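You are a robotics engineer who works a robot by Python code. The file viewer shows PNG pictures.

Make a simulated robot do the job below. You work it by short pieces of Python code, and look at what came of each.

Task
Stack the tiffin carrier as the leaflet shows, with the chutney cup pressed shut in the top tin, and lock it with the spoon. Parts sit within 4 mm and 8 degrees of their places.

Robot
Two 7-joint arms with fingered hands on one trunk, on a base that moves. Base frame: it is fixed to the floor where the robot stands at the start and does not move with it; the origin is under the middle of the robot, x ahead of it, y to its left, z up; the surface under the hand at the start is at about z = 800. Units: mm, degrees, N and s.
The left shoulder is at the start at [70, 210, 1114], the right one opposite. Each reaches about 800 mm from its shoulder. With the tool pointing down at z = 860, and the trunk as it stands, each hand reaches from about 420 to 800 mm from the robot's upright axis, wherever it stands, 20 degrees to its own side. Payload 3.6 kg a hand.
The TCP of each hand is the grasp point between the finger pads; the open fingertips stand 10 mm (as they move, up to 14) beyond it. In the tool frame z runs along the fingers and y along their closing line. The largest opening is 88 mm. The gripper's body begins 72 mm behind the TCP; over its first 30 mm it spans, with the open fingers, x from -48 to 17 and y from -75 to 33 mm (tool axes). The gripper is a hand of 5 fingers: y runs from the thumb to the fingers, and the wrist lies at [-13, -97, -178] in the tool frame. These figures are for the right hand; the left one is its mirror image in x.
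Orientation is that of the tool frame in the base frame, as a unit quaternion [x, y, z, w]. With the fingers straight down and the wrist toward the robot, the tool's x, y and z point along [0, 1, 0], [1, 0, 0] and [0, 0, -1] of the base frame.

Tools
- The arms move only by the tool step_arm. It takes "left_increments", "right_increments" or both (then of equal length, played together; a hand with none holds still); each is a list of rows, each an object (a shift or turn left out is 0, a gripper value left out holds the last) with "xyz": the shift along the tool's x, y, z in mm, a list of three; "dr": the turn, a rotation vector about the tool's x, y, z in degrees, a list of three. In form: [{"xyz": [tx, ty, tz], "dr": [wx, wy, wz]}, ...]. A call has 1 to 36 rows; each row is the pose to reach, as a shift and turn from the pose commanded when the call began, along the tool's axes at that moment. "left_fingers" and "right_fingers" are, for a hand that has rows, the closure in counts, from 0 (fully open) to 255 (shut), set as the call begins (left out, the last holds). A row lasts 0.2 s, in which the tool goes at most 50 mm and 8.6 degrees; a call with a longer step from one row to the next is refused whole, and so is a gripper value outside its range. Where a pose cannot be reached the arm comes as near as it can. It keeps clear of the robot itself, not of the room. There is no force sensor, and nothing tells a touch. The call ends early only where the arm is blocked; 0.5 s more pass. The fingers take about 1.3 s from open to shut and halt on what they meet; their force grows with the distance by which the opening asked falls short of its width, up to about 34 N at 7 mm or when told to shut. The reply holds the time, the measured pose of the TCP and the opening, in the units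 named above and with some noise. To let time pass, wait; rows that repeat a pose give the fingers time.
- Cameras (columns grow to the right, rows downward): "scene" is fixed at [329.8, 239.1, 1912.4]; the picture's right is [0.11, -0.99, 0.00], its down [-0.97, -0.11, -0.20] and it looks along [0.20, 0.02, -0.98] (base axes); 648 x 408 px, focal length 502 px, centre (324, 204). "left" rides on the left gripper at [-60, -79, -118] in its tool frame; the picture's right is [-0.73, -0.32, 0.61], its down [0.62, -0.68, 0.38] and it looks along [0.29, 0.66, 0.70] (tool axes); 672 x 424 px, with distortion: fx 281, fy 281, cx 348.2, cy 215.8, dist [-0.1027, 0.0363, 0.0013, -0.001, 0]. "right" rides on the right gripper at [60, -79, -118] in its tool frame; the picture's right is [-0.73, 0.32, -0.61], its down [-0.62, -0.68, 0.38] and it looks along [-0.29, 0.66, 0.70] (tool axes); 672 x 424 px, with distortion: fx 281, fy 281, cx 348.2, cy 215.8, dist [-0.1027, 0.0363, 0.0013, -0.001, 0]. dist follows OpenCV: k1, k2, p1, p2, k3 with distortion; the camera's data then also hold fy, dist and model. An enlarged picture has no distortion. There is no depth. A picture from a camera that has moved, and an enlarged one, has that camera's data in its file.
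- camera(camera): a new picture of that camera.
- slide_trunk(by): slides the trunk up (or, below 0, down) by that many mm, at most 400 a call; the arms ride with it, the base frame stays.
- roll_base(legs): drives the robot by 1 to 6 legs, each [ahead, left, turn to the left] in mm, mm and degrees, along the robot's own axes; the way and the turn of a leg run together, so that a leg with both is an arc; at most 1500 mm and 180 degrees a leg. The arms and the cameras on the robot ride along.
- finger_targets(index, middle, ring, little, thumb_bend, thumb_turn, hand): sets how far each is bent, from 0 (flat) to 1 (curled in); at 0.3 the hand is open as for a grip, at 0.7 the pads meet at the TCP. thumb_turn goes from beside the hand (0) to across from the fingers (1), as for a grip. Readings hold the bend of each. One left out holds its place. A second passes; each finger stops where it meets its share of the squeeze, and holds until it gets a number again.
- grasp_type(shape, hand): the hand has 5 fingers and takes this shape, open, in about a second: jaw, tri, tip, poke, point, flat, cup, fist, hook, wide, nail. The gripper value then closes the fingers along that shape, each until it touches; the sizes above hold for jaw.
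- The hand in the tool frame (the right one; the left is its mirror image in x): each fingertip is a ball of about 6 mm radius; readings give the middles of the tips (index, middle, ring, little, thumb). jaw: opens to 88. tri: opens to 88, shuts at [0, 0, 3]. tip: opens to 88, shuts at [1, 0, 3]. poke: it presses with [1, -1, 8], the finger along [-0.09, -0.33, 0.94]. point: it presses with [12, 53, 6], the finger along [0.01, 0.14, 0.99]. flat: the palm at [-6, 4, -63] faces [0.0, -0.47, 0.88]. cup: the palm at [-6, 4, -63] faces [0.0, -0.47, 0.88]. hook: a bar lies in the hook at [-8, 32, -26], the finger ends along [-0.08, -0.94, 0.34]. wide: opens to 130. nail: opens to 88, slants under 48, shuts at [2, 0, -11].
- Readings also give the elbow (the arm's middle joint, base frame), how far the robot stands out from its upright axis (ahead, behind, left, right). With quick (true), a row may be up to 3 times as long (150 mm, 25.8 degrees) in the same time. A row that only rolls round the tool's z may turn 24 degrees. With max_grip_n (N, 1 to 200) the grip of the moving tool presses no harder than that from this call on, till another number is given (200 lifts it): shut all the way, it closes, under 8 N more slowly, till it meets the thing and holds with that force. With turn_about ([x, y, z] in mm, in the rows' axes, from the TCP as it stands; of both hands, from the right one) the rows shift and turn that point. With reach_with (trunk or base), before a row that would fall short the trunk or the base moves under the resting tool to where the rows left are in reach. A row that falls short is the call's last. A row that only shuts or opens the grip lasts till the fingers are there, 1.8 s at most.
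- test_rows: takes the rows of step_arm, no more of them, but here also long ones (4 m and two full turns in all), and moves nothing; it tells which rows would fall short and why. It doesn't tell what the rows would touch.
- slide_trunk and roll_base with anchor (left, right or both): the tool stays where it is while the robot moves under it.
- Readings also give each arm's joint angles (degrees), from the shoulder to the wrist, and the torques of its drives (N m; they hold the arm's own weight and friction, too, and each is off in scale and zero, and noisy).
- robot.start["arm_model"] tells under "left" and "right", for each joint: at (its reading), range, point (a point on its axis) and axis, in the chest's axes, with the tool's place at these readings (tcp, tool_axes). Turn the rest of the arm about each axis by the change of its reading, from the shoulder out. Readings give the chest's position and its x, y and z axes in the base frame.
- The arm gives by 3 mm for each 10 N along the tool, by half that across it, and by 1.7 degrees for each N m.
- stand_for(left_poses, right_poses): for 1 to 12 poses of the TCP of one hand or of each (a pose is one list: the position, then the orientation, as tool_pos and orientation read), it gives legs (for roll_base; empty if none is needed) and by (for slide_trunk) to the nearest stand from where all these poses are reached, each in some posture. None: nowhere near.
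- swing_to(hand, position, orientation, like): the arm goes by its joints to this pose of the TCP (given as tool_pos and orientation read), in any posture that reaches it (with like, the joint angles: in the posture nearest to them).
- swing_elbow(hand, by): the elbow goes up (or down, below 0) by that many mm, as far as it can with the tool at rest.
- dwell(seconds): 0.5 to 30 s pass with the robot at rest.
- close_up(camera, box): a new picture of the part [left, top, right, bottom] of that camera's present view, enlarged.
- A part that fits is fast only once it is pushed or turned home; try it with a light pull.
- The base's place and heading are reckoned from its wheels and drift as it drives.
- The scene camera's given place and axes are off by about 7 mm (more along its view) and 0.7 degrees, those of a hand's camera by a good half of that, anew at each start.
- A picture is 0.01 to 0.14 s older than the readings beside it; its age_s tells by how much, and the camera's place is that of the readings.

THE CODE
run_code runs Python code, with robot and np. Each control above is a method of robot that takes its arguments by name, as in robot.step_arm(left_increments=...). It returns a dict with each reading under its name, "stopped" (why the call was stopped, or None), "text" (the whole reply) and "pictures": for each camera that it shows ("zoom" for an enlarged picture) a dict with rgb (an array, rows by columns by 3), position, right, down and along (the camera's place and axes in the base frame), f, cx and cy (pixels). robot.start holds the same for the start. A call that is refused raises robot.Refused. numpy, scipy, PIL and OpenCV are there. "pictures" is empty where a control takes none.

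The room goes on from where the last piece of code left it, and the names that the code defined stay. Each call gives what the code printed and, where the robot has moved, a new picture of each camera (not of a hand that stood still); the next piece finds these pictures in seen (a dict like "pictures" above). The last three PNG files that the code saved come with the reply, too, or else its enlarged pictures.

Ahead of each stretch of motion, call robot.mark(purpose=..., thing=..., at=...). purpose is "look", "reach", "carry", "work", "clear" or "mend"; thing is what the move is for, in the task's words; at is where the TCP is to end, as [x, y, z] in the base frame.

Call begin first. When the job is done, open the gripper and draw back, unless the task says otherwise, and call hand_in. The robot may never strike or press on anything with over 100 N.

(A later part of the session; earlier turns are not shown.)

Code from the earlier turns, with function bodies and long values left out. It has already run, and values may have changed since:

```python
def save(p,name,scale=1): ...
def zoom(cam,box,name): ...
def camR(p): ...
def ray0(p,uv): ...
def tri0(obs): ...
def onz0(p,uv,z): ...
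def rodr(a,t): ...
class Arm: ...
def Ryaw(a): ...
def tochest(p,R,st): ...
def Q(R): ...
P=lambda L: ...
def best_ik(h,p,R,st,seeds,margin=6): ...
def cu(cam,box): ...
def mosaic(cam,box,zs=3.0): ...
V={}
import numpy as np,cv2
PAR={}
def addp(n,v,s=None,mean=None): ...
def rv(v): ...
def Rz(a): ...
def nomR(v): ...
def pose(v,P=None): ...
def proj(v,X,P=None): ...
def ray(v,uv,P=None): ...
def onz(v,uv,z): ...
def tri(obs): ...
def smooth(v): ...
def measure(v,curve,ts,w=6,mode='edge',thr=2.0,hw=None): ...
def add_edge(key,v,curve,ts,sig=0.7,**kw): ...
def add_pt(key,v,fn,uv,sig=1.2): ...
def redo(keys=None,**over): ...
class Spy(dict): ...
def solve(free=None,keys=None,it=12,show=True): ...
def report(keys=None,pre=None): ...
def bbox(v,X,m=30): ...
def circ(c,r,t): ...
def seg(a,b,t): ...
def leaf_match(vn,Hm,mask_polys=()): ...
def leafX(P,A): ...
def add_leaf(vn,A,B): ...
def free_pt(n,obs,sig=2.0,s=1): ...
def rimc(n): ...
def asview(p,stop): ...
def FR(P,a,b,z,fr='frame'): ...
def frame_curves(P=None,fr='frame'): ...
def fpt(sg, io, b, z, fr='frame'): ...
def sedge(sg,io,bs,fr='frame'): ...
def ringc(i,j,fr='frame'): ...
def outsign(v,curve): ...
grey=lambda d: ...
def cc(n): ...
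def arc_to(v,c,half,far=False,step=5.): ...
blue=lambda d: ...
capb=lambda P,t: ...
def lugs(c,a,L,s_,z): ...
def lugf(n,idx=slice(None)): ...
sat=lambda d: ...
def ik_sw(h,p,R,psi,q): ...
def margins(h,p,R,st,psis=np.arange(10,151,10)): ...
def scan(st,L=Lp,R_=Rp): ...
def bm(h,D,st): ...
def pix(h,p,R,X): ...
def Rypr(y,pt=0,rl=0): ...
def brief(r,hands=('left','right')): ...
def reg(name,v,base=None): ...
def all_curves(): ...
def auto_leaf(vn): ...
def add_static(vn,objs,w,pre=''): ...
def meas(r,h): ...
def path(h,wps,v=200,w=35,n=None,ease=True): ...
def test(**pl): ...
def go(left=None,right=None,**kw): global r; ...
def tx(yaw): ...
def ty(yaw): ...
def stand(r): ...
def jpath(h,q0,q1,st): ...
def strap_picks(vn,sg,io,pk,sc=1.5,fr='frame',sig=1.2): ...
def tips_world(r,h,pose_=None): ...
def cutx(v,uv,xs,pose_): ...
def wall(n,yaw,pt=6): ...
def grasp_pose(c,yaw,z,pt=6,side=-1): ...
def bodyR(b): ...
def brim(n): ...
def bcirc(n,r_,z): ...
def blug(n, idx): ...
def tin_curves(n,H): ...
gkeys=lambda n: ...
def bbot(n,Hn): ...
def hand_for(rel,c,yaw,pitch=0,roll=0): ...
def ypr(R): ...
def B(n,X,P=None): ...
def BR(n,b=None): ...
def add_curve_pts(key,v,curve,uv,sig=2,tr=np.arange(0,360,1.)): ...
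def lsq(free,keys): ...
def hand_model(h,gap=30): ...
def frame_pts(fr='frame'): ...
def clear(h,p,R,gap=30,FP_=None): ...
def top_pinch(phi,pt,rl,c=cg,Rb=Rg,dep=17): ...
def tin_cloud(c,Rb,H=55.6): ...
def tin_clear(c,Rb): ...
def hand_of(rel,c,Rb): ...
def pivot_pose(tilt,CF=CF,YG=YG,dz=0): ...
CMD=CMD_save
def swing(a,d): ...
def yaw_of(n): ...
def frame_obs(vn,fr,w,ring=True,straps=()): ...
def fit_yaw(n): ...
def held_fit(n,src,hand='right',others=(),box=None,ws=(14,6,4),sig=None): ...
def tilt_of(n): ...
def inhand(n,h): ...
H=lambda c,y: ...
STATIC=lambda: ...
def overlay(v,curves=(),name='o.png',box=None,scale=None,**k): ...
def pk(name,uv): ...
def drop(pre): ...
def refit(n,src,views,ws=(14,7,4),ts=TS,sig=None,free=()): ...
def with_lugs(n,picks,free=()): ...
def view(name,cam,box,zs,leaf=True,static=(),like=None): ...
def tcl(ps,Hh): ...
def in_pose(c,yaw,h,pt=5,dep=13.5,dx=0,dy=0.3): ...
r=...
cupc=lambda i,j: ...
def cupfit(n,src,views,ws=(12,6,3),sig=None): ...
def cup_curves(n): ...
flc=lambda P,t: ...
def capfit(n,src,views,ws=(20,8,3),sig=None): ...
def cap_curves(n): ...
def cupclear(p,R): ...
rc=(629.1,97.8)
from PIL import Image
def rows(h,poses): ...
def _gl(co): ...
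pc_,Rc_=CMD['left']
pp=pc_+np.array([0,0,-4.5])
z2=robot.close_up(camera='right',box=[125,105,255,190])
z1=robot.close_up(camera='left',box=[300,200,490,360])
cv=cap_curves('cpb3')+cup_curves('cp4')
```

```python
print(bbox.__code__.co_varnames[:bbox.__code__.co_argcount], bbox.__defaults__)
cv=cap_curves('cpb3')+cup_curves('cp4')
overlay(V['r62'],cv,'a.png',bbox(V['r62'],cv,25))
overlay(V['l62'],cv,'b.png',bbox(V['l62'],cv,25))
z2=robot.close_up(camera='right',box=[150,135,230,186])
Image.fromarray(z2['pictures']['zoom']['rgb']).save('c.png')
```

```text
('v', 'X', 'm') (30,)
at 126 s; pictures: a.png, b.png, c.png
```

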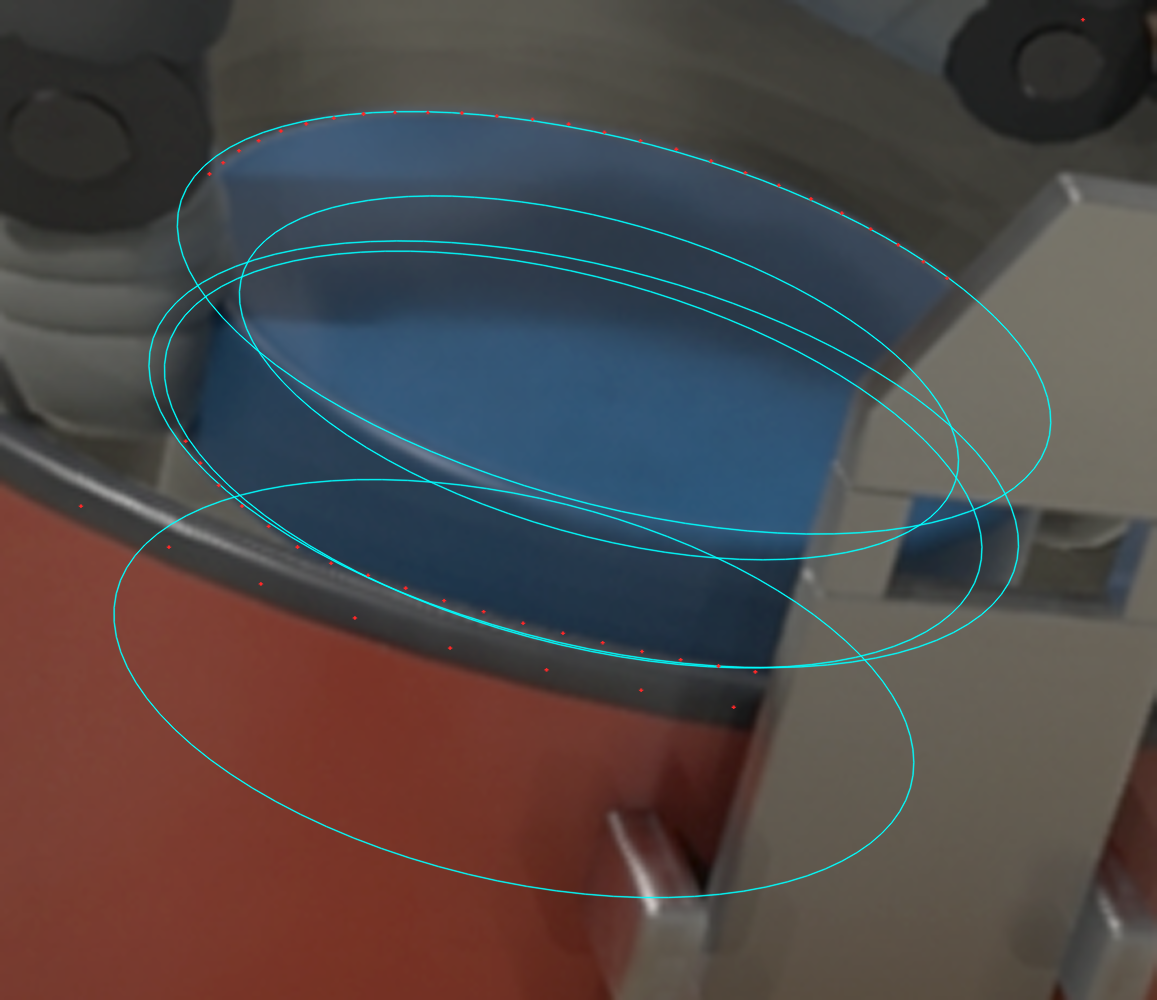

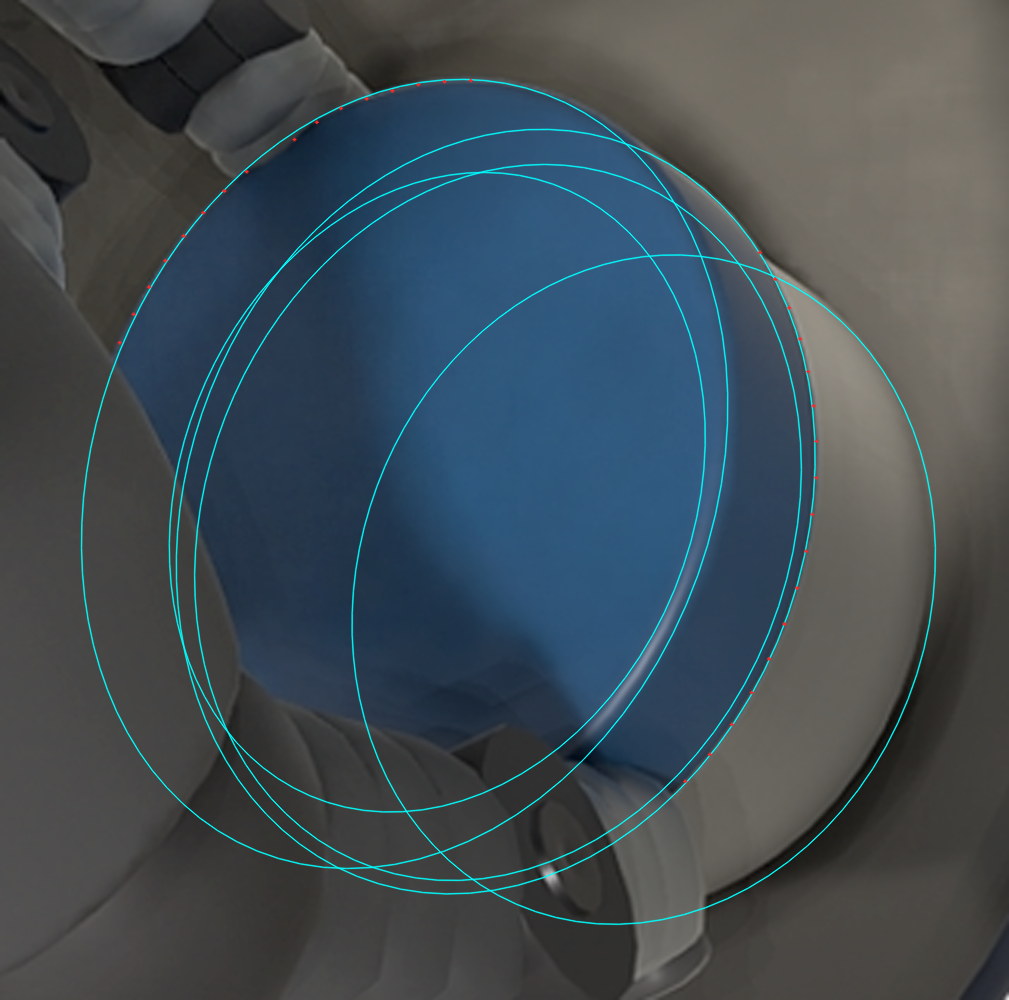

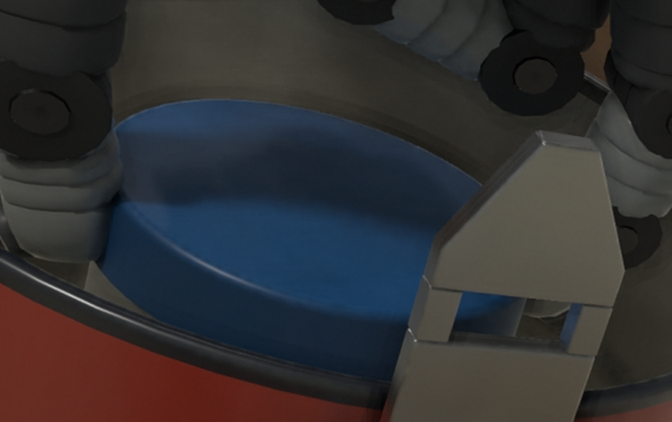

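```python
pc_,Rc_=CMD['left']
pp=pc_+np.array([0,0,-4])
go(left=path('left',[(pp,Rc_)],v=8),left_fingers=255,max_grip_n=28)
view('r63','right',[60,40,440,320],3.5,like='r29')
view('l63','left',[240,0,600,424],2.8)
capfit('cpb4',(np.array([*rc,955.3]),np.eye(3)),['r63','l63'],[10,5,3])
z2=robot.close_up(camera='right',box=[150,135,230,186])
Image.fromarray(z2['pictures']['zoom']['rgb']).save('b.png')
z1=robot.close_up(camera='left',box=[300,200,490,360])
Image.fromarray(z1['pictures']['zoom']['rgb']).save('a.png')
```

```text
t 127.6 stopped None
left [631.8, 96.9, 952.5] ypr [ 9.66 -1.16 -0.67] gap 37.1 q [88.9, -1.7, -102.5, 79.4, 52.0, -74.2, 91.2] 
   tq [5.0, 0.2, -1.0, -0.09, 1.15, -0.2, -0.03] tips [[0.7, 25.8, 2.8], [7.7, -1.6, -50.1], [20.9, -4.1, -54.5], [30.8, -4.4, -58.7], [-0.8, -29.3, 1.8]] bend [0.52, 1.0, 1.0, 1.0, 0.55, 0.99]
robot [68.0, 121.8, 9.6] chest [70.5, 123.2, 1202.9]
   err left [ 0.32 -1.25 10.03] [-0.1  -0.25 -0.34]
leaf r63 77
leaf r63 79
r63 [-0.14  0.14  0.33 -0.01 -0.04  0.04]
leaf_r63 n158 0.06
leaf l63 72
leaf l63 73
l63 [-0.65 -0.23  0.25 -0.   -0.   -0.  ]
leaf_l63 n146 0.06
cpb4_topr63 n24 0.50; cpb4_botr63 n17 1.03; cpb4_topl63 n17 0.49; cpb4_botl63 n16 0.31
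cpb4 [629.63  97.89 955.48] [ 0.01 -1.03 -1.32]
at 128 s; pictures: scene, b.png, a.png
```

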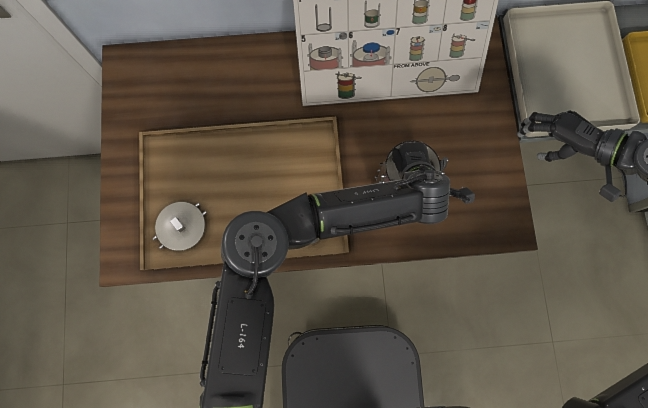

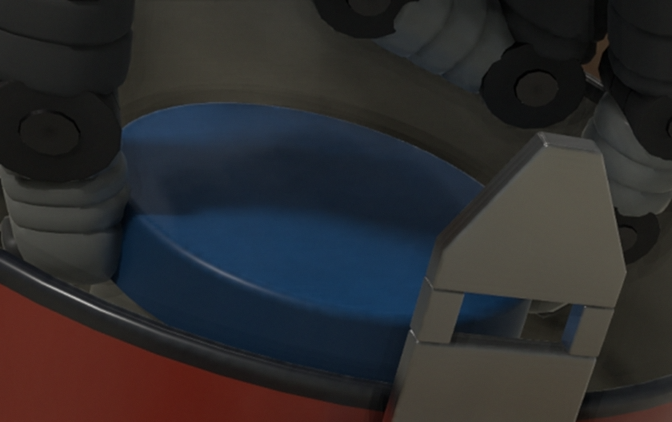

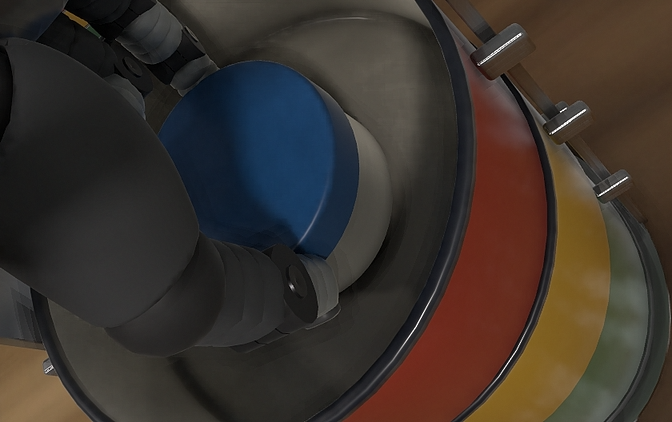

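```python
pc_,Rc_=CMD['left']
pp=pc_+np.array([0,0,20])
robot.mark(purpose='work',thing='light pull on the cap of the chutney cup',at=[float(x) for x in pp])
go(left=path('left',[(pp,Rc_)],v=25),left_fingers=255,max_grip_n=14)
view('r64','right',[60,40,440,320],3.5,like='r29')
view('l64','left',[240,0,600,424],2.8)
capfit('cpb5',(np.array([*rc,965.3]),np.eye(3)),['r64','l64'],[16,8,3])
z2=robot.close_up(camera='right',box=[140,120,240,184])
Image.fromarray(z2['pictures']['zoom']['rgb']).save('b.png')
z1=robot.close_up(camera='left',box=[300,200,490,360])
Image.fromarray(z1['pictures']['zoom']['rgb']).save('a.png')
```

```text
t 129.2 stopped None
left [632.0, 97.3, 962.7] ypr [ 9.82 -0.69 -0.47] gap 40.6 q [90.3, -1.4, -102.2, 80.4, 53.3, -75.0, 91.3] 
   tq [15.77, 0.71, 4.99, -0.27, -0.38, -0.05, 0.02] tips [[-1.4, 26.2, 3.4], [7.7, -1.6, -50.1], [20.9, -4.1, -54.5], [30.8, -4.4, -58.7], [-1.6, -29.6, 2.6]] bend [0.51, 1.0, 1.0, 1.0, 0.55, 1.0]
robot [68.0, 121.8, 9.6] chest [74.6, 121.1, 1203.0]
   err left [ 0.52 -0.85  0.23] [ 0.02  0.25 -0.18]
leaf r64 77
leaf r64 79
r64 [-0.18  0.35 -0.27 -0.05  0.07  0.05]
leaf_r64 n158 0.06
leaf l64 77
leaf l64 78
l64 [-0.53 -0.06  0.14 -0.08 -0.01  0.04]
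leaf_l64 n156 0.06
cpb5_topr64 n27 0.07; cpb5_botr64 n25 0.06; cpb5_topl64 n18 0.27; cpb5_botl64 n20 0.02
cpb5 [630.28  97.59 963.85] [ 0.   -0.34 -1.09]
at 129 s; pictures: scene, left, b.png, a.png
```

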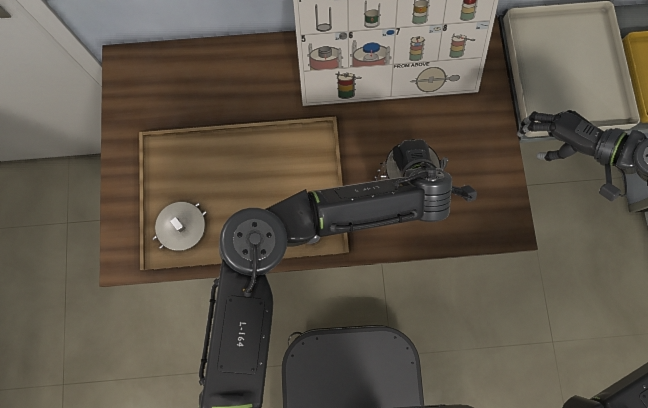

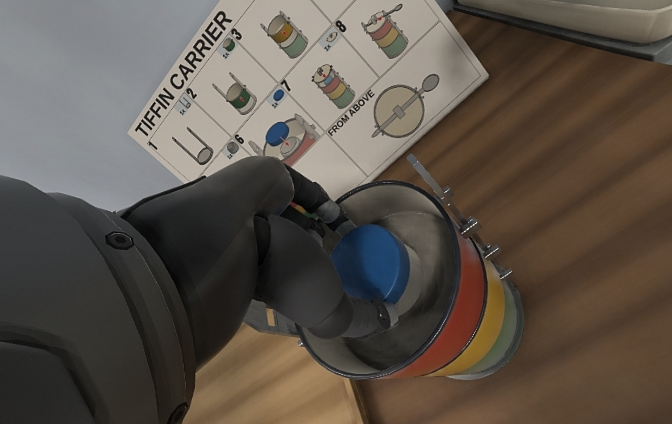

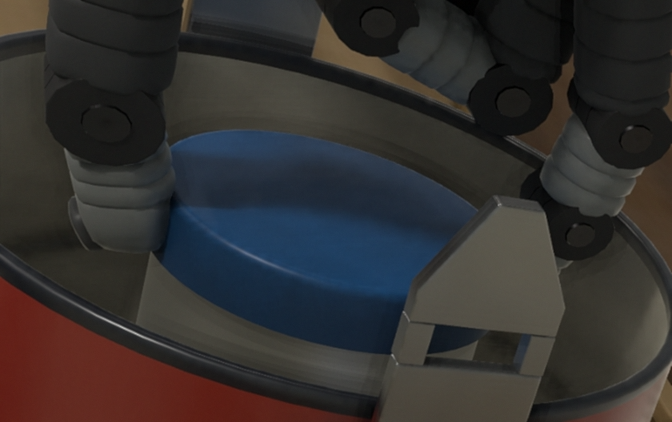

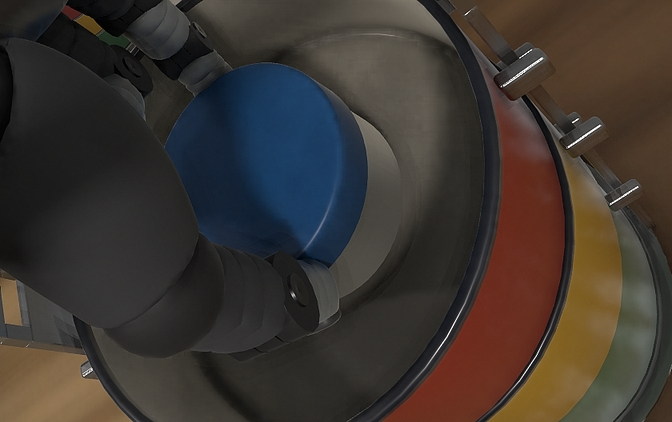

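```python
print(PAR['lid'],PAR['a_lid'],PAR['lidlug'])
print([k for k in V.keys()])
zs_=robot.close_up(camera='scene',box=[130,190,238,258]); Image.fromarray(zs_['pictures']['zoom']['rgb']).save('a.png')
zr_=robot.close_up(camera='right',box=[24,44,136,115]); Image.fromarray(zr_['pictures']['zoom']['rgb']).save('b.png')
for n_ in V:
    v_=V[n_]
    try:
        uv=proj(v_,np.array([[483.8,582.4,825.]]))[0]
    except Exception as e:
        print(n_,e); break
    h_,w_=v_['rgb'].shape[:2]
    if 0<uv[0]<w_ and 0<uv[1]<h_: print(n_,uv,v_['f'],np.linalg.norm(np.array(v_['position'])-[483.8,582.4,825.]),v_['position'])
```

```text
[483.5  582.26 818.05  54.74] [-44.14] [62.99 12.59 -3.03]
['s0', 'l0', 'r0', 'r0a', 'r0b', 'r0c', 's0cup', 'l0cup', 's0lid', 'l0lid', 's0green', 's0yellow', 's0red', 'r0yel', 'l0yel', 'l1', 'r1', 's1', 'l2', 'r2', 'r2a', 'r2b', 'r2c', 'r2h', 'l2h', 'l2t', 'l3', 'l4', 'r4', 'r5', 'l5', 's5', 'r6', 'l6', 'l7', 's7', 'l8', 's8', 'r8', 's8b', 's9', 'r9', 'l9', 'l9f', 'r9f', 'r10', 'l10', 's10', 'r_g7', 'r_g8', 'r_g9', 'r_g10', 'l11', 'r11', 'l12', 'r12', 'l12w', 'r12w', 'l13', 'r13', 'r14', 'l14', 'l15', 'r16', 'l16', 'r17', 'l17', 'l18', 'l19', 'r20', 'l20', 'r21', 'l21', 'l22', 'r22', 'l22c', 'l22s', 's22', 'l23', 'l24', 'r25', 'l25', 'r26', 'l26', 'l27', 'r27', 's27', 'l28', 'r29', 'l29', 'r60', 'l60', 'r61', 'l61', 'r62', 'l62', 'r63', 'l63', 'r64', 'l64']
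s0 [355.69 900.58] 2007.6 1150.6561823585707 [ 329.8  239.1 1912.4]
l0 [ 400.74 1324.5 ] 1124 490.4527500177769 [ 301.1  371.8 1228.5]
s0lid [317.73 204.84] 2925.3 1150.6561823585707 [ 329.8  239.1 1912.4]
l0lid [264.26 250.86] 1340.0 490.4527500177769 [ 301.1  371.8 1228.5]
l1 [ 450.63 1101.45] 1124 529.2732942440985 [ 301.7  538.3 1320. ]
s1 [155.69 140.58] 2007.6 1150.6561823585707 [ 329.8  239.1 1912.4]
l2 [156.36 603.46] 843 399.9267557941078 [ 681.4  373.3 1102.8]
r2 [365.64 211.28] 1124 828.6688663151282 [ 580.9 -184.4 1123.8]
l2t [224.59 327.36] 673.0 399.9267557941078 [ 681.4  373.3 1102.8]
r5 [ 87.75 157.25] 843 828.6688663151282 [ 580.9 -184.4 1123.8]
r6 [125.41 286.95] 562 646.5207189255423 [630.  -29.2 975.2]
r14 [163.59 211.5 ] 983.5 828.575826343009 [ 578.8 -185.3 1121.9]
r16 [ 84.3  262.39] 899.2 828.4703012178528 [ 579.  -185.2 1121.8]
r17 [77.65 56.19] 899.2 828.6895075961804 [ 578.8 -185.5 1121.7]
r20 [ 84.56 262.5 ] 899.2 828.5156546499288 [ 578.9 -185.3 1121.7]
r21 [77.  56.6] 899.2 828.6002051653138 [ 578.7 -185.3 1122. ]
r22 [159.56 134.89] 983.5 828.4149081227354 [ 578.7 -185.1 1122. ]
r25 [ 86.29 135.07] 983.5 828.4717134579793 [ 578.7 -185.2 1121.9]
r26 [ 86.79 135.24] 983.5 828.6699765286539 [ 578.5 -185.4 1122. ]
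r27 [ 86.44 135.98] 983.5 830.3194626166486 [ 579.4 -187.3 1121.4]
r29 [ 86.47 136.19] 983.5 830.307954917933 [ 579.3 -187.3 1121.4]
r60 [ 86.61 135.7 ] 983.5 830.3523167908909 [ 579.5 -187.4 1121.2]
r61 [ 87.01 136.61] 983.5 830.3334631339387 [ 578.9 -187.3 1121.6]
r62 [ 86.89 136.22] 983.5 828.6928622837294 [ 577.9 -186.  1120.7]
r63 [ 87.3  136.55] 983.5 828.6588501910783 [ 577.6 -186.  1120.7]
r64 [ 85.02 134.06] 983.5 828.8269179991681 [ 578.7 -186.2 1120.3]
at 129 s; pictures: a.png, b.png
```

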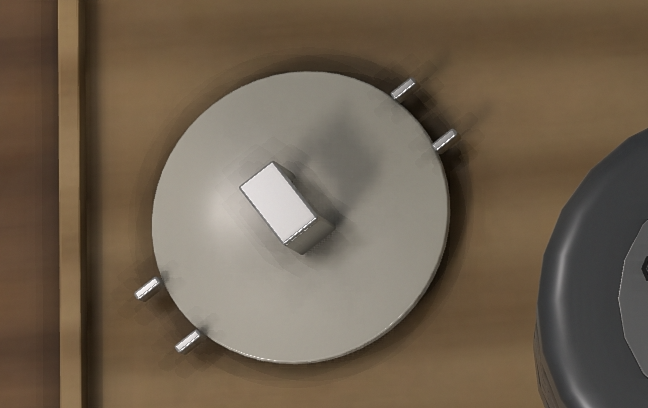

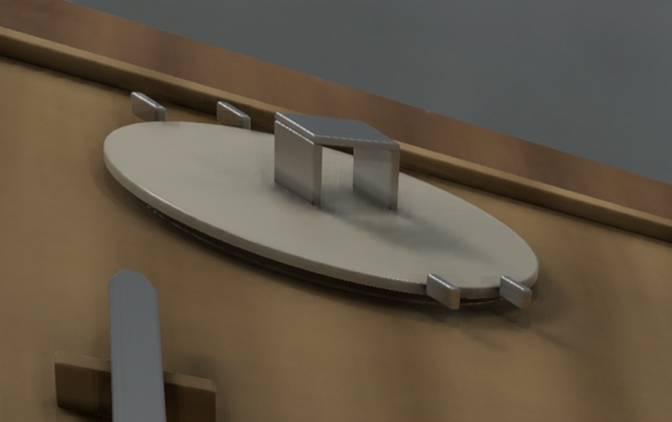

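```python
vs_=asview(cu('scene',[150,204,215,245]),'s0'); vr_=asview(cu('right',[34,50,124,107]),'r64')
print({k:v for k,v in vr_.items() if k!='rgb'}); print({k:v for k,v in V['r64'].items() if k!='rgb'})
V['s64lid']=vs_; V['r64lid']=vr_
def lid_model(c,yaw,Rb=None,ll=13.5,lw=8,lh=19,th=2.):
    # yaw: closing direction (long way of the loop)
    Rb=Rz(yaw) if Rb is None else Rb
    T_=lambda X: np.asarray(c)+np.asarray(X,float)@Rb.T
    a=np.radians(np.arange(0,361,3))
    cs=[T_(np.c_[54.74*np.cos(a),54.74*np.sin(a),0*a])]
    cs.append(T_([[ll,lw,lh],[ll,-lw,lh],[-ll,-lw,lh],[-ll,lw,lh],[ll,lw,lh]]))
    for sx in(1,-1):
        cs.append(T_([[sx*ll,lw,lh],[sx*ll,lw,0],[sx*ll,-lw,0],[sx*ll,-lw,lh]]))
        for sy in (1,-1):
            cs.append(T_([[sx*12.59,sy*54,3.03],[sx*12.59,sy*62.99,3.03]]))
    return cs
cv=lid_model(PAR['lid'][:3],45.86)
overlay(vs_,cv,'a.png',[0,0,648,408],2); overlay(vr_,cv,'b.png',[0,0,672,424],2)
```

```text
{'position': array([ 578.7, -186.2, 1120.3]), 'right': array([ 0.75, -0.44,  0.49]), 'down': array([ 0.11, -0.65, -0.75]), 'along': array([ 0.65,  0.62, -0.44]), 'f': 1886.3, 'cx': 2269.7, 'cy': 1203.5, 'age_s': 0.027, 'cam': 'right', 'noise': 'n_r64', 'base': None, 'stop': 'r64'}
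{'position': array([ 578.7, -186.2, 1120.3]), 'right': array([ 0.75, -0.44,  0.49]), 'down': array([ 0.11, -0.65, -0.75]), 'along': array([ 0.65,  0.62, -0.44]), 'f': 983.5, 'cx': np.float64(1086.3017834970085), 'cy': np.float64(663.6598938932159), 'cam': 'right', 'ntiles': 9, 'noise': 'n_r64', 'base': None, '_R': array([[ 0.75,  0.11,  0.65],
       [-0.44, -0.65,  0.62],
       [ 0.49, -0.75, -0.44]]), '_g': array([[[ 0.17,  0.17,  0.17],
        [ 0.94,  0.98,  0.98],
        [ 2.81,  2.91,  2.91],
        ...,
        [ 0.  ,  0.  ,  0.  ],
        [ 0.  ,  0.  ,  0.  ],
        [ 0.  ,  0.  ,  0.  ]],

       [[ 0.94,  0.98,  0.98],
        [ 5.3 ,  5.49,  5.49],
        [15.81, 16.37, 16.37],
        ...,
        [ 0.  ,  0.  ,  0.  ],
        [ 0.  ,  0.  ,  0.  ],
        [ 0.  ,  0.  ,  0.  ]],

       [[ 2.81,  2.91,  2.91],
        [15.81, 16.37, 16.37],
        [47.22, 48.85, 48.85],
        ...,
        [ 0.  ,  0.  ,  0.  ],
        [ 0.  ,  0.  ,  0.  ],
        [ 0.  ,  0.  ,  0.  ]],

       ...,

       [[ 0.  ,  0.  ,  0.  ],
        [ 0.  ,  0.  ,  0.  ],
        [ 0.  ,  0.  ,  0.  ],
        ...,
        [ 0.  ,  0.  ,  0.  ],
        [ 0.  ,  0.  ,  0.  ],
        [ 0.  ,  0.  ,  0.  ]],

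       [[ 0.  ,  0.  ,  0.  ],
        [ 0.  ,  0.  ,  0.  ],
        [ 0.  ,  0.  ,  0.  ],
        ...,
        [ 0.  ,  0.  ,  0.  ],
        [ 0.  ,  0.  ,  0.  ],
        [ 0.  ,  0.  ,  0.  ]],

       [[ 0.  ,  0.  ,  0.  ],
        [ 0.  ,  0.  ,  0.  ],
        [ 0.  ,  0.  ,  0.  ],
        ...,
        [ 0.  ,  0.  ,  0.  ],
        [ 0.  ,  0.  ,  0.  ],
        [ 0.  ,  0.  ,  0.  ]]], shape=(1062, 1433, 3), dtype=float32)}
at 129 s; pictures: a.png, b.png
```

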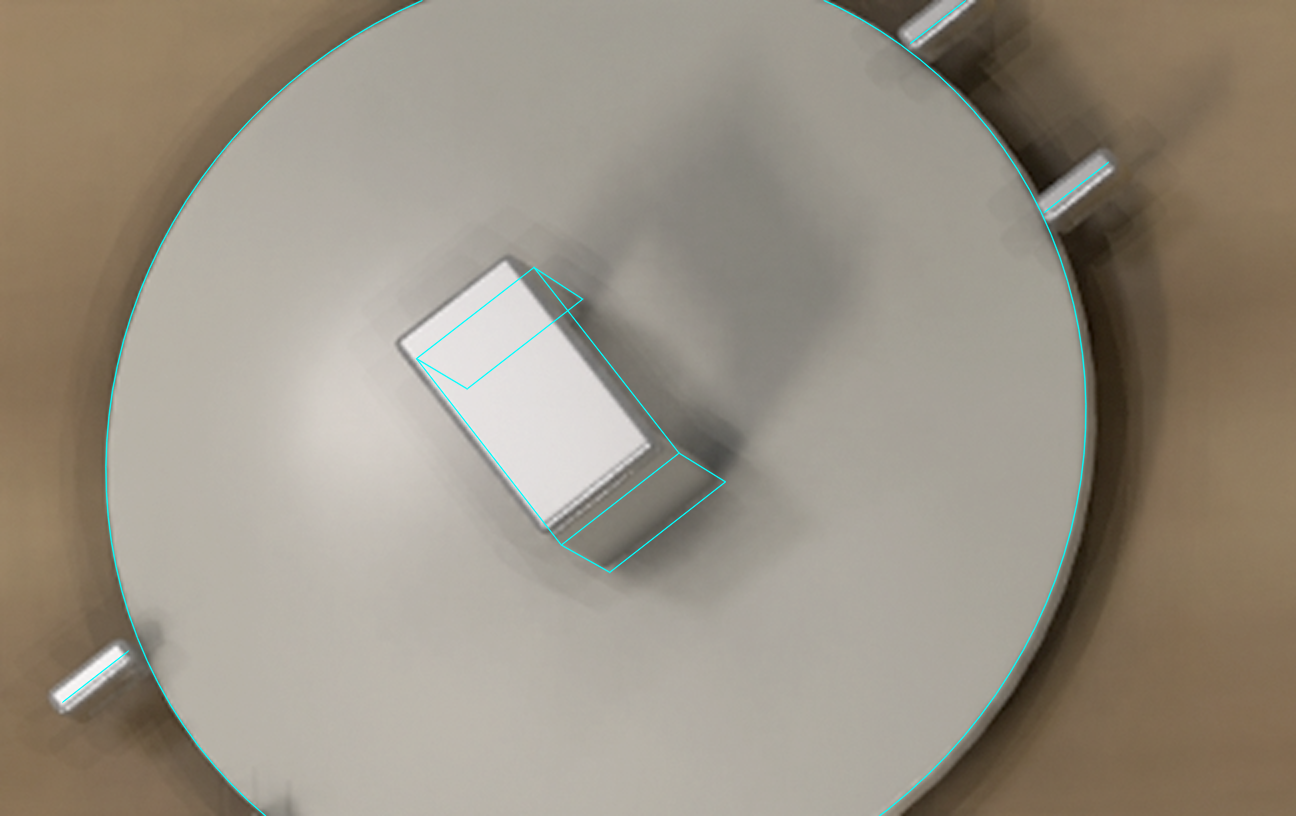

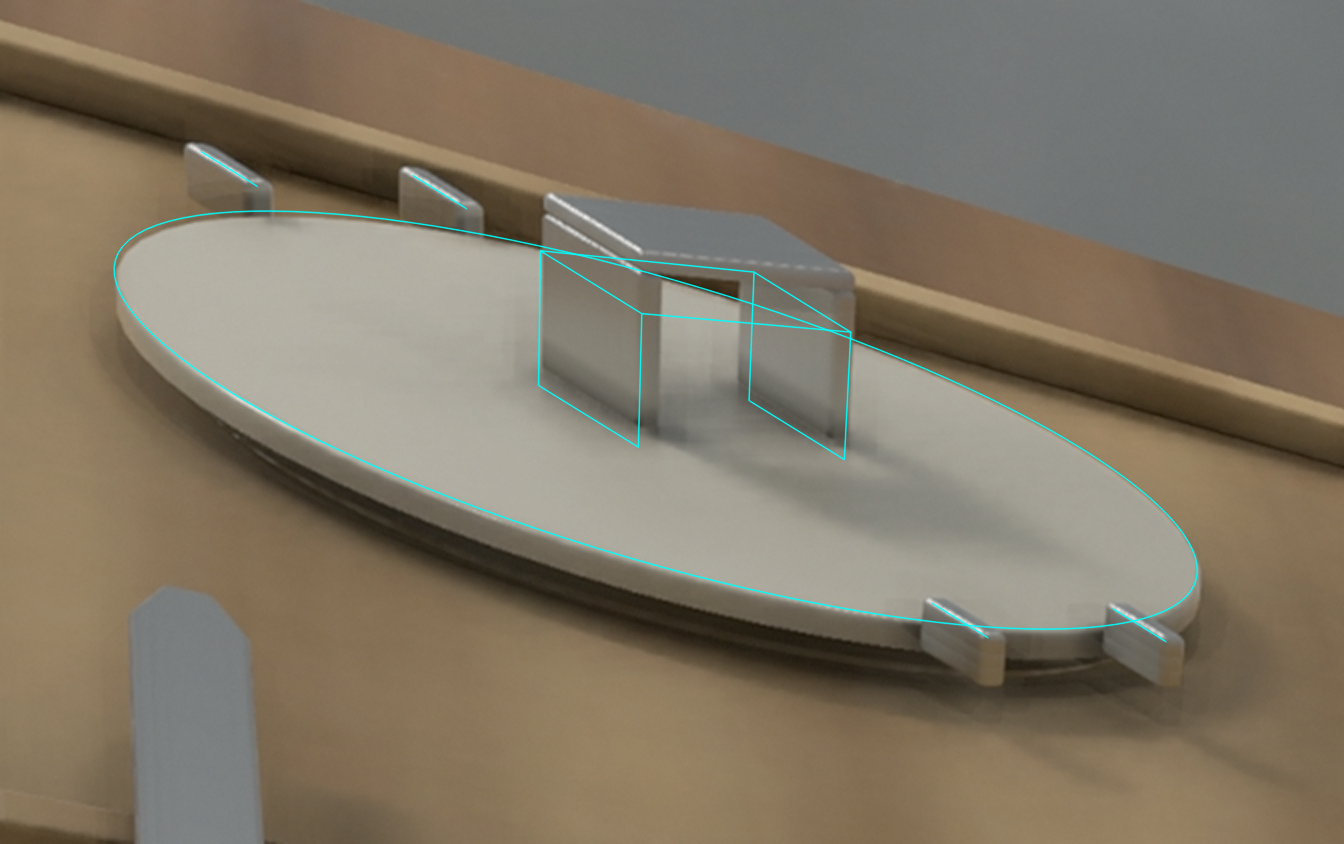

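```python
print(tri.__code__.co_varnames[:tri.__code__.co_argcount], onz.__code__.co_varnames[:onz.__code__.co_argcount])
prs=[((508,256),(853,272)),((396,343),(762,214)),((545,530),(545,195)),((655,447),(642,252))]
Xs=[]
for a_,b_ in prs:
    try: X_=tri([(vs_,np.array(a_)/2),(vr_,np.array(b_)/2)])
    except Exception as e:
        print(e); X_=tri([vs_,vr_],[np.array(a_)/2,np.array(b_)/2])
    print(X_); Xs.append(X_[0] if isinstance(X_,tuple) else X_)
Xs=np.array(Xs); print(Xs.mean(0), np.linalg.norm(Xs[0]-Xs[3]),np.linalg.norm(Xs[1]-Xs[2]),np.linalg.norm(Xs[0]-Xs[1]),np.linalg.norm(Xs[2]-Xs[3]))
d_=Xs[0]+Xs[1]-Xs[2]-Xs[3]; print(np.degrees(np.arctan2(d_[1],d_[0])))
for z in (818,820,821,822,838,840,842,843,844,846): print(z,2*proj(vr_,np.array([[*Xs[3][:2],z]]))[0],2*proj(vr_,np.array([[*Xs[0][:2],z]]))[0])
```

```text
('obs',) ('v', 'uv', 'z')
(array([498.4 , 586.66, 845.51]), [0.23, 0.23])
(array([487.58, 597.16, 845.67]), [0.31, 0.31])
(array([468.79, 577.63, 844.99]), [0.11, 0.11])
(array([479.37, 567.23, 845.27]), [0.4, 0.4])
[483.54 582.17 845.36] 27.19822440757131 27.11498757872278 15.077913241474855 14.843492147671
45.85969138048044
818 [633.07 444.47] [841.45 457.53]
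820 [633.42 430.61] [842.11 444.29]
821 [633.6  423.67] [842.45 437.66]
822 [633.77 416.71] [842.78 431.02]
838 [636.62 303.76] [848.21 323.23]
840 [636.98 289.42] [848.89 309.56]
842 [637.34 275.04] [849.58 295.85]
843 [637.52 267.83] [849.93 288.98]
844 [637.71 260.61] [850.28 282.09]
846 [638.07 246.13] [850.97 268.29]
at 129 s; pictures: none, as the robot has not moved
```

```python
rel=inhand('cpb5','left'); print(rel[0])
pt_=H([629.3,97.8,954.9],10); print(pt_[0],ypr(pt_[1]),CMD['left'][0])
robot.mark(purpose='carry',thing='chutney cup',at=[float(x) for x in pt_[0]])
go(left=path('left',[pt_],v=15))
robot.mark(purpose='clear',thing='chutney cup',at=[float(x) for x in pt_[0]])
go(left=[CMD['left']]*3,left_fingers=85)
view('r65','right',[60,40,440,320],3.5,like='r29')
view('l65','left',[240,0,600,424],2.8)
capfit('cpb6',(np.array([*rc,955.3]),np.eye(3)),['r65','l65'],[10,5,3])
z2=robot.close_up(camera='right',box=[140,120,240,184])
Image.fromarray(z2['pictures']['zoom']['rgb']).save('b.png')
z1=robot.close_up(camera='left',box=[300,200,490,360])
Image.fromarray(z1['pictures']['zoom']['rgb']).save('a.png')
```

```text
[-0.35 -1.26 -1.39]
[630.38  98.58 953.53] [19.99 -0.78  0.6 ] [631.48  98.15 962.47]
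t 130.7 stopped None
left [630.7, 99.8, 954.1] ypr [20.2  -0.75  0.52] gap 39.9 q [90.6, -5.4, -103.4, 76.2, 55.5, -81.0, 98.9] 
   tq [15.52, 0.36, 4.23, -0.9, -0.41, 0.01, 0.11] tips [[0.9, 25.7, 3.9], [7.7, -1.6, -50.1], [20.9, -4.1, -54.5], [30.8, -4.4, -58.7], [-2.1, -29.8, 1.7]] bend [0.51, 1.0, 1.0, 1.0, 0.55, 0.99]
robot [68.0, 121.8, 9.6] chest [73.3, 120.9, 1199.1]
   err left [0.32 1.22 0.57] [-0.08  0.    0.21]
t 132.4 stopped None
left [630.3, 99.5, 953.8] ypr [20.11 -0.75  0.52] gap 58.9 q [90.5, -5.4, -103.4, 76.3, 55.5, -81.0, 99.0] 
   tq [14.9, 0.58, 4.35, -0.63, -0.42, -0.05, 0.06] tips [[0.4, 34.9, 3.0], [7.9, -2.8, -39.9], [20.5, -5.1, -46.7], [31.0, -6.7, -52.2], [-0.1, -36.7, 1.4]] bend [0.43, 0.93, 0.95, 0.96, 0.42, 1.0]
robot [68.0, 121.8, 9.6] chest [73.3, 120.9, 1199.2]
   err left [-0.08  0.92  0.27] [-0.08  0.    0.12]
leaf r65 78
leaf r65 79
r65 [-0.16  0.33 -0.29 -0.05  0.07  0.04]
leaf_r65 n158 0.05
leaf l65 80
leaf l65 86
l65 [ 0.27  0.55  0.06  0.05 -0.03  0.03]
leaf_l65 n172 0.07
cpb6_topr65 n26 0.30; cpb6_botr65 n17 0.95; cpb6_topl65 n16 0.47; cpb6_botl65 n18 0.22
cpb6 [628.01  97.88 955.76] [ 0.01 -0.89 -1.08]
at 132 s; pictures: scene, left, b.png, a.png
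```

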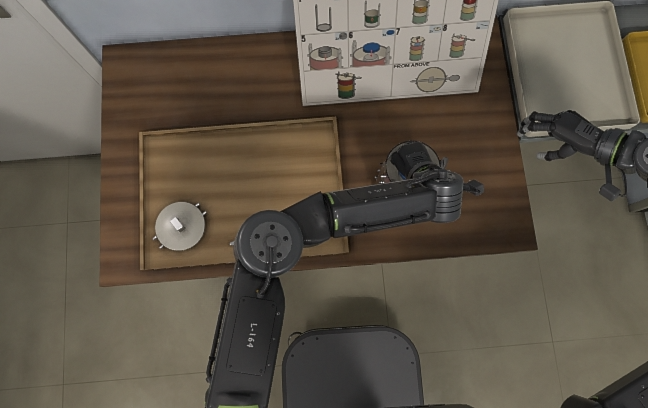

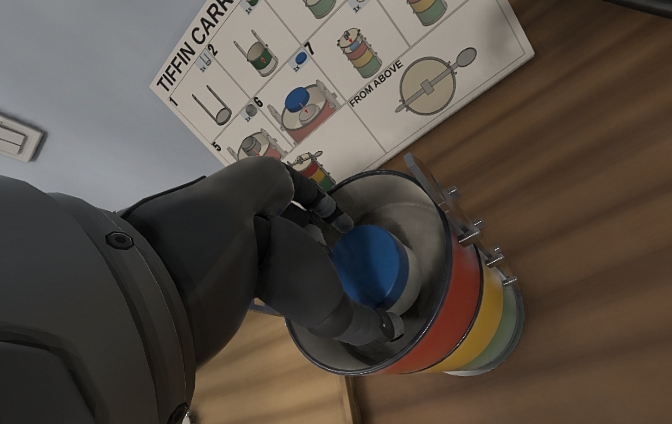

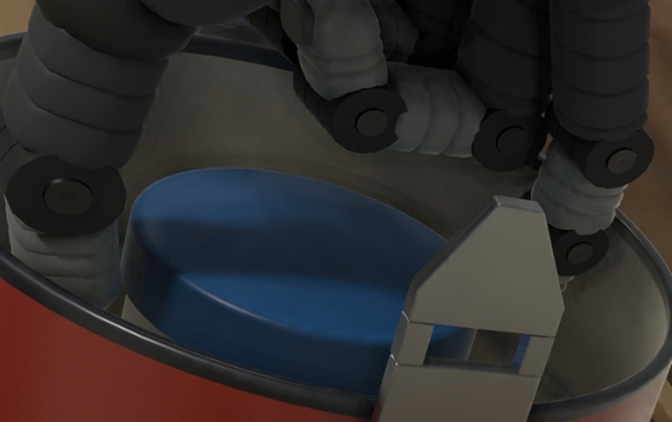

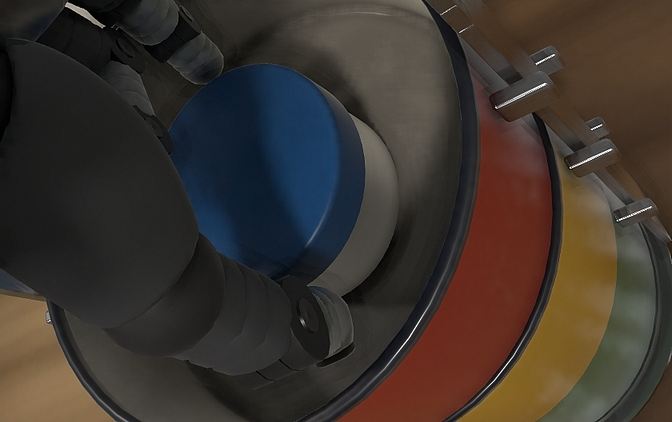

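```python
LC=np.array([483.54,582.17]); LY=45.86
Rl=Ryaw(LY); gl=np.array([*LC,838.5])+2.0*Rl[:,1]
pc_,Rc_=CMD['left']
wps=[(pc_+[0,0,45],Rc_),(np.array([622,135,1030.]),Ryaw(22)),(np.array([540,430,990.]),Ryaw(38)),(gl+[0,0,60],Rl)]
pl_=path('left',wps,v=220)
print(len(pl_))
for p_,R_ in pl_: print(p_,ypr(R_),clear('left',p_,R_,59))
test(left=pl_+[(gl,Rl)])
st=stand(r)
print(margins('left',gl,Rl,st))
```

```text
15
[630.31  98.87 977.24] [19.99 -0.78  0.6 ] (15, 166, 231)
[ 625.96  117.25 1005.69] [20.72 -0.5   0.38] (26, 195, 246)
[ 617.91  148.62 1021.8 ] [22.64  0.    0.  ] (22, 211, 256)
[ 607.2   188.25 1022.78] [24.89  0.    0.  ] (37, 212, 259)
[ 595.68  229.68 1017.16] [27.14  0.    0.  ] (68, 207, 259)
[ 584.17  271.1  1011.55] [29.38  0.    0.  ] (106, 201, 259)
[ 572.65  312.53 1005.93] [31.63  0.    0.  ] (139, 195, 260)
[ 561.14  353.96 1000.31] [33.88  0.    0.  ] (159, 190, 260)
[549.57 395.15 994.07] [36.12  0.    0.  ] (185, 184, 261)
[537.59 434.41 982.64] [38.3  0.   0. ] (212, 172, 259)
[525.14 471.46 965.31] [40.12  0.    0.  ] (236, 155, 255)
[512.37 507.06 944.1 ] [41.94  0.    0.  ] (262, 134, 250)
[499.61 542.66 922.89] [43.76  0.    0.  ] (292, 112, 245)
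[490.04 569.36 906.98] [45.13  0.    0.  ] (316, 96, 241)
[484.93 583.61 898.5 ] [45.86  0.    0.  ] (329, 88, 239)
every row is in reach
left fingertips at the last pose, as now bent (base frame): [[509.0, 609.0, 835.0], [477.0, 587.0, 878.0], [466.0, 595.0, 885.0], [457.0, 600.0, 890.0], [459.0, 557.0, 835.0]]
[(np.float64(-2.257312227001819), array([  7.3 ,  11.32,  15.43, 107.69,  -4.15, -83.26,  21.15])), (np.float64(-2.506718855591842), array([  5.53,  19.01,   9.72, 107.67,   0.54, -83.51,  29.47])), (np.float64(-2.092133299250378), array([  4.51,  26.83,   3.96, 107.67,   5.23, -83.09,  37.77])), (np.float64(-1.0121074951923106), array([  4.36,  34.71,  -2.13, 107.67,   9.81, -82.01,  46.02])), (np.float64(0.7058090326083288), array([  5.33,  42.56,  -8.9 , 107.68,  14.2 , -80.29,  54.19])), (np.float64(3.0195892740118637), array([  7.88,  50.25, -16.91, 107.68,  18.34, -77.98,  62.26])), (np.float64(5.8756649902795175), array([ 12.89,  57.56, -27.13, 107.69,  22.13, -75.12,  70.22])), (np.float64(9.21180357788694), array([  21.99,   64.12,  -41.26,  107.71, -154.47,   71.79, -101.9 ])), (np.float64(12.959248021002637), array([ 37.62,  69.1 , -61.8 , 107.73,  28.48, -68.04,  85.94])), (np.float64(17.07132735180238), array([ 59.99,  71.08, -89.01, 107.68,  30.95, -63.93,  93.76])), (np.float64(21.437607325067788), array([  82.79,   69.3 , -116.65,  107.69,   32.83,  -59.56,  101.72])), (np.float64(9.354368469063246), array([  98.88,   64.53, -137.65,  107.73,   34.07,  -55.03,  109.89])), (np.float64(-5.038654853257071), array([ 108.28,   58.1 , -152.04,  107.75,   34.49,  -50.38,  118.48])), (np.float64(-15.481591509935953), array([ 113.52,   50.79, -162.48,  107.72,   33.99,  -45.71,  127.65])), (np.float64(-23.608901679665166), array([ 116.2 ,   43.11, -170.61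,  107.7 ,   32.33,  -41.17,  137.7 ]))]
at 132 s; pictures: scene
```

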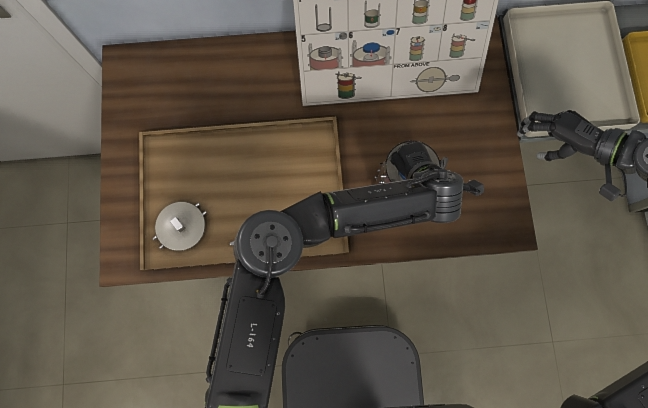

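```python
robot.mark(purpose='reach',thing='lid',at=[float(x) for x in gl])
go(left=pl_)
view('l66','left',[240,60,600,424],2.8,leaf=False,static=['lid'])
cv=lid_model([*LC,818.05],LY,ll=13.6,lw=7.5,lh=27.3)
overlay(V['l66'],cv,'a.png',bbox(V['l66'],cv,40))
view('r66','right',[60,40,440,320],3.5,like='r29')
capfit('cpb7',(np.array([*rc,955.3]),np.eye(3)),['r66'],[10,5,3])
z2=robot.close_up(camera='right',box=[110,110,260,205])
Image.fromarray(z2['pictures']['zoom']['rgb']).save('b.png')
```

```text
t 136.6 stopped None
left [485.2, 583.6, 898.7] ypr [45.8   0.02 -0.26] gap 58.9 q [98.3, 72.6, -123.9, 114.3, 39.8, -63.8, 97.4] 
   tq [9.26, -0.96, 4.61, 0.45, -0.39, -0.12, 0.1] tips [[0.4, 34.9, 3.0], [7.9, -2.8, -39.9], [22.0, -5.7, -46.2], [31.0, -6.7, -52.2], [-0.1, -36.7, 1.4]] bend [0.43, 0.93, 0.95, 0.96, 0.42, 1.0]
robot [68.0, 121.8, 9.6] chest [72.5, 123.2, 1202.0]
   err left [ 0.27 -0.01  0.2 ] [-0.19 -0.17 -0.06]
l66 [ 0.33  0.16  0.29  0.02 -0.03 -0.01]
lid_l66 n30 0.03
leaf r66 77
leaf r66 79
r66 [ 0.29  0.17  0.11  0.    0.01 -0.03]
leaf_r66 n158 0.06
cpb7_topr66 n27 0.29; cpb7_botr66 n21 0.99
cpb7 [628.19 102.24 953.33] [ 0.01 -1.6  -0.79]
at 137 s; pictures: scene, left, a.png, b.png
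```

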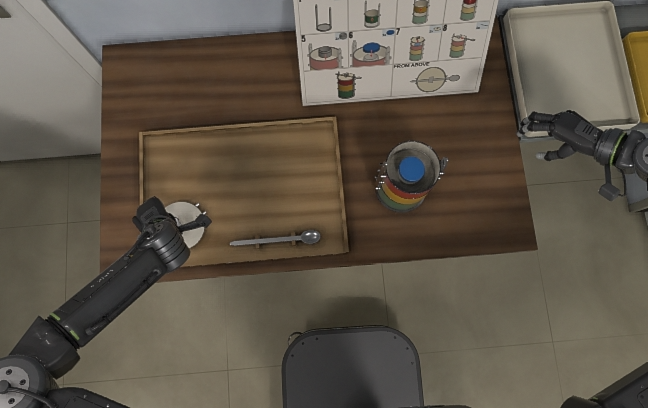

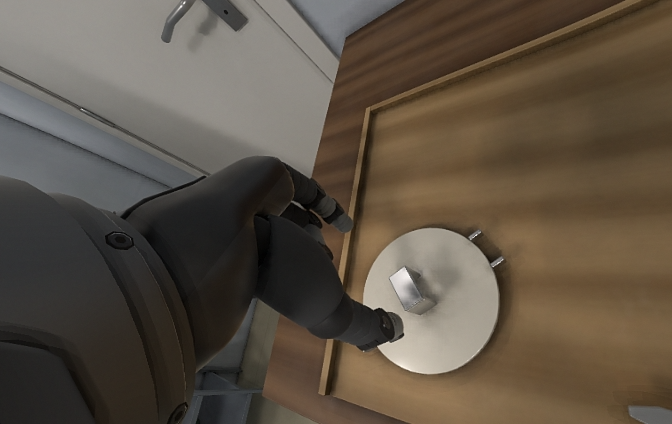

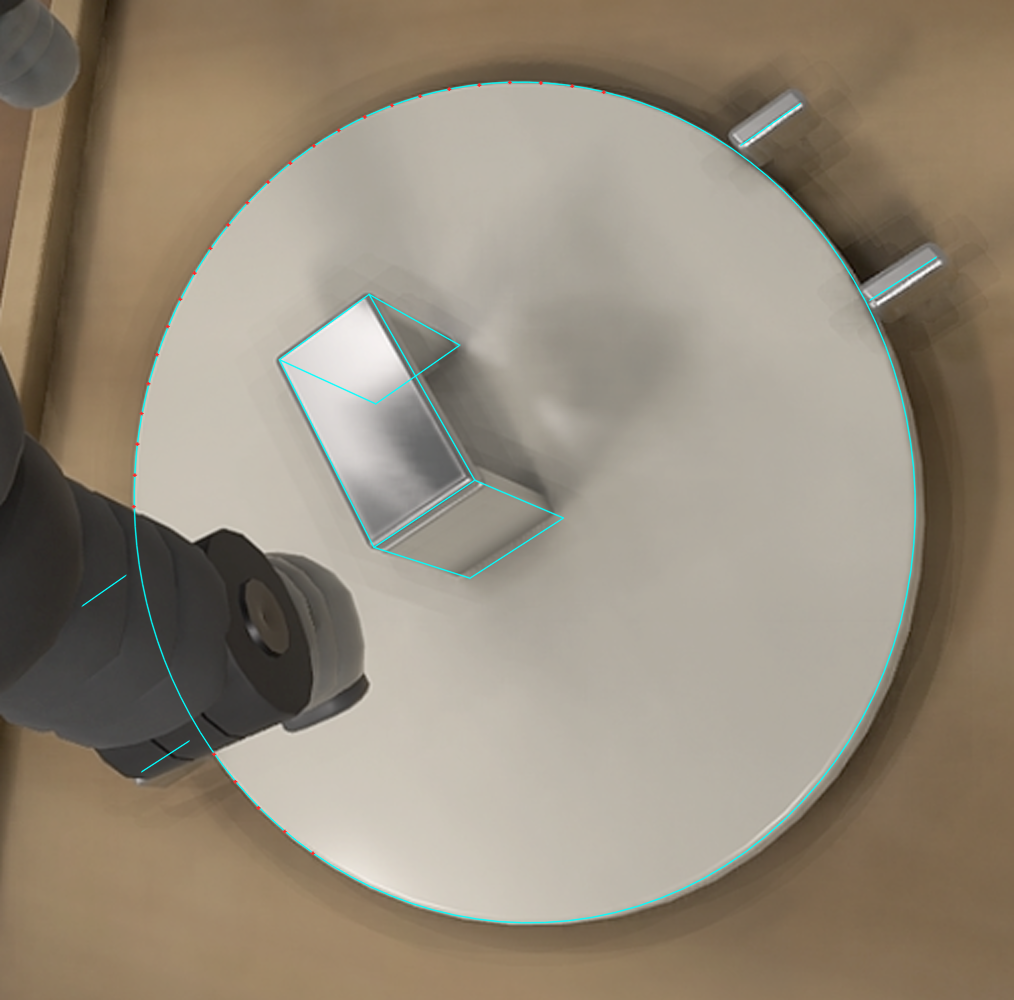

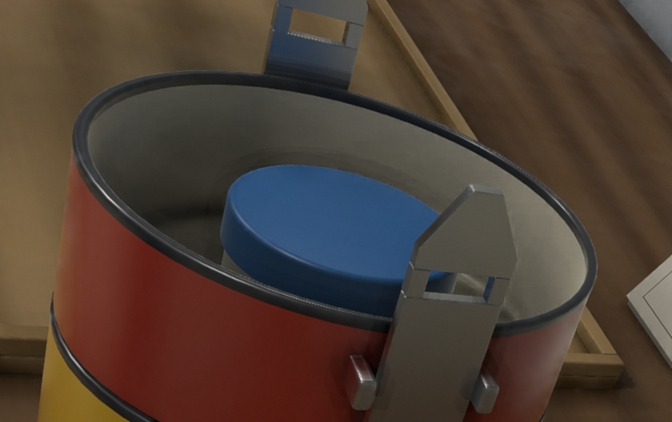

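```python
V['s66']=asview(cu('scene',[365,130,465,200]),'s0')
drop('cpb7') if False else None
capfit('cpb8',(np.array([628,97.9,955.5]),np.eye(3)),['r66','s66'],[10,5,3])
cv=cap_curves('cpb8')[:1]+frame_curves(fr='frame2')
overlay(V['s66'],cv,'a.png',[0,0,648,408],2)
V['s66sp']=asview(cu('scene',[222,205,330,273]),'s0')
Image.fromarray(V['s66sp']['rgb']).resize((1296,816),Image.LANCZOS).save('b.png')
V['r66sp']=asview(cu('right',[0,80,128,165]),'r66')
Image.fromarray(V['r66sp']['rgb']).resize((1344,848),Image.LANCZOS).save('c.png')
```

```text
cpb8_topr66 n27 0.47; cpb8_botr66 n21 1.03; cpb8_tops66 n33 0.26; cpb8_bots66 n24 0.28
cpb8 [627.96  98.2  955.61] [ 0.01 -0.95 -1.25]
at 137 s; pictures: a.png, b.png, c.png
```

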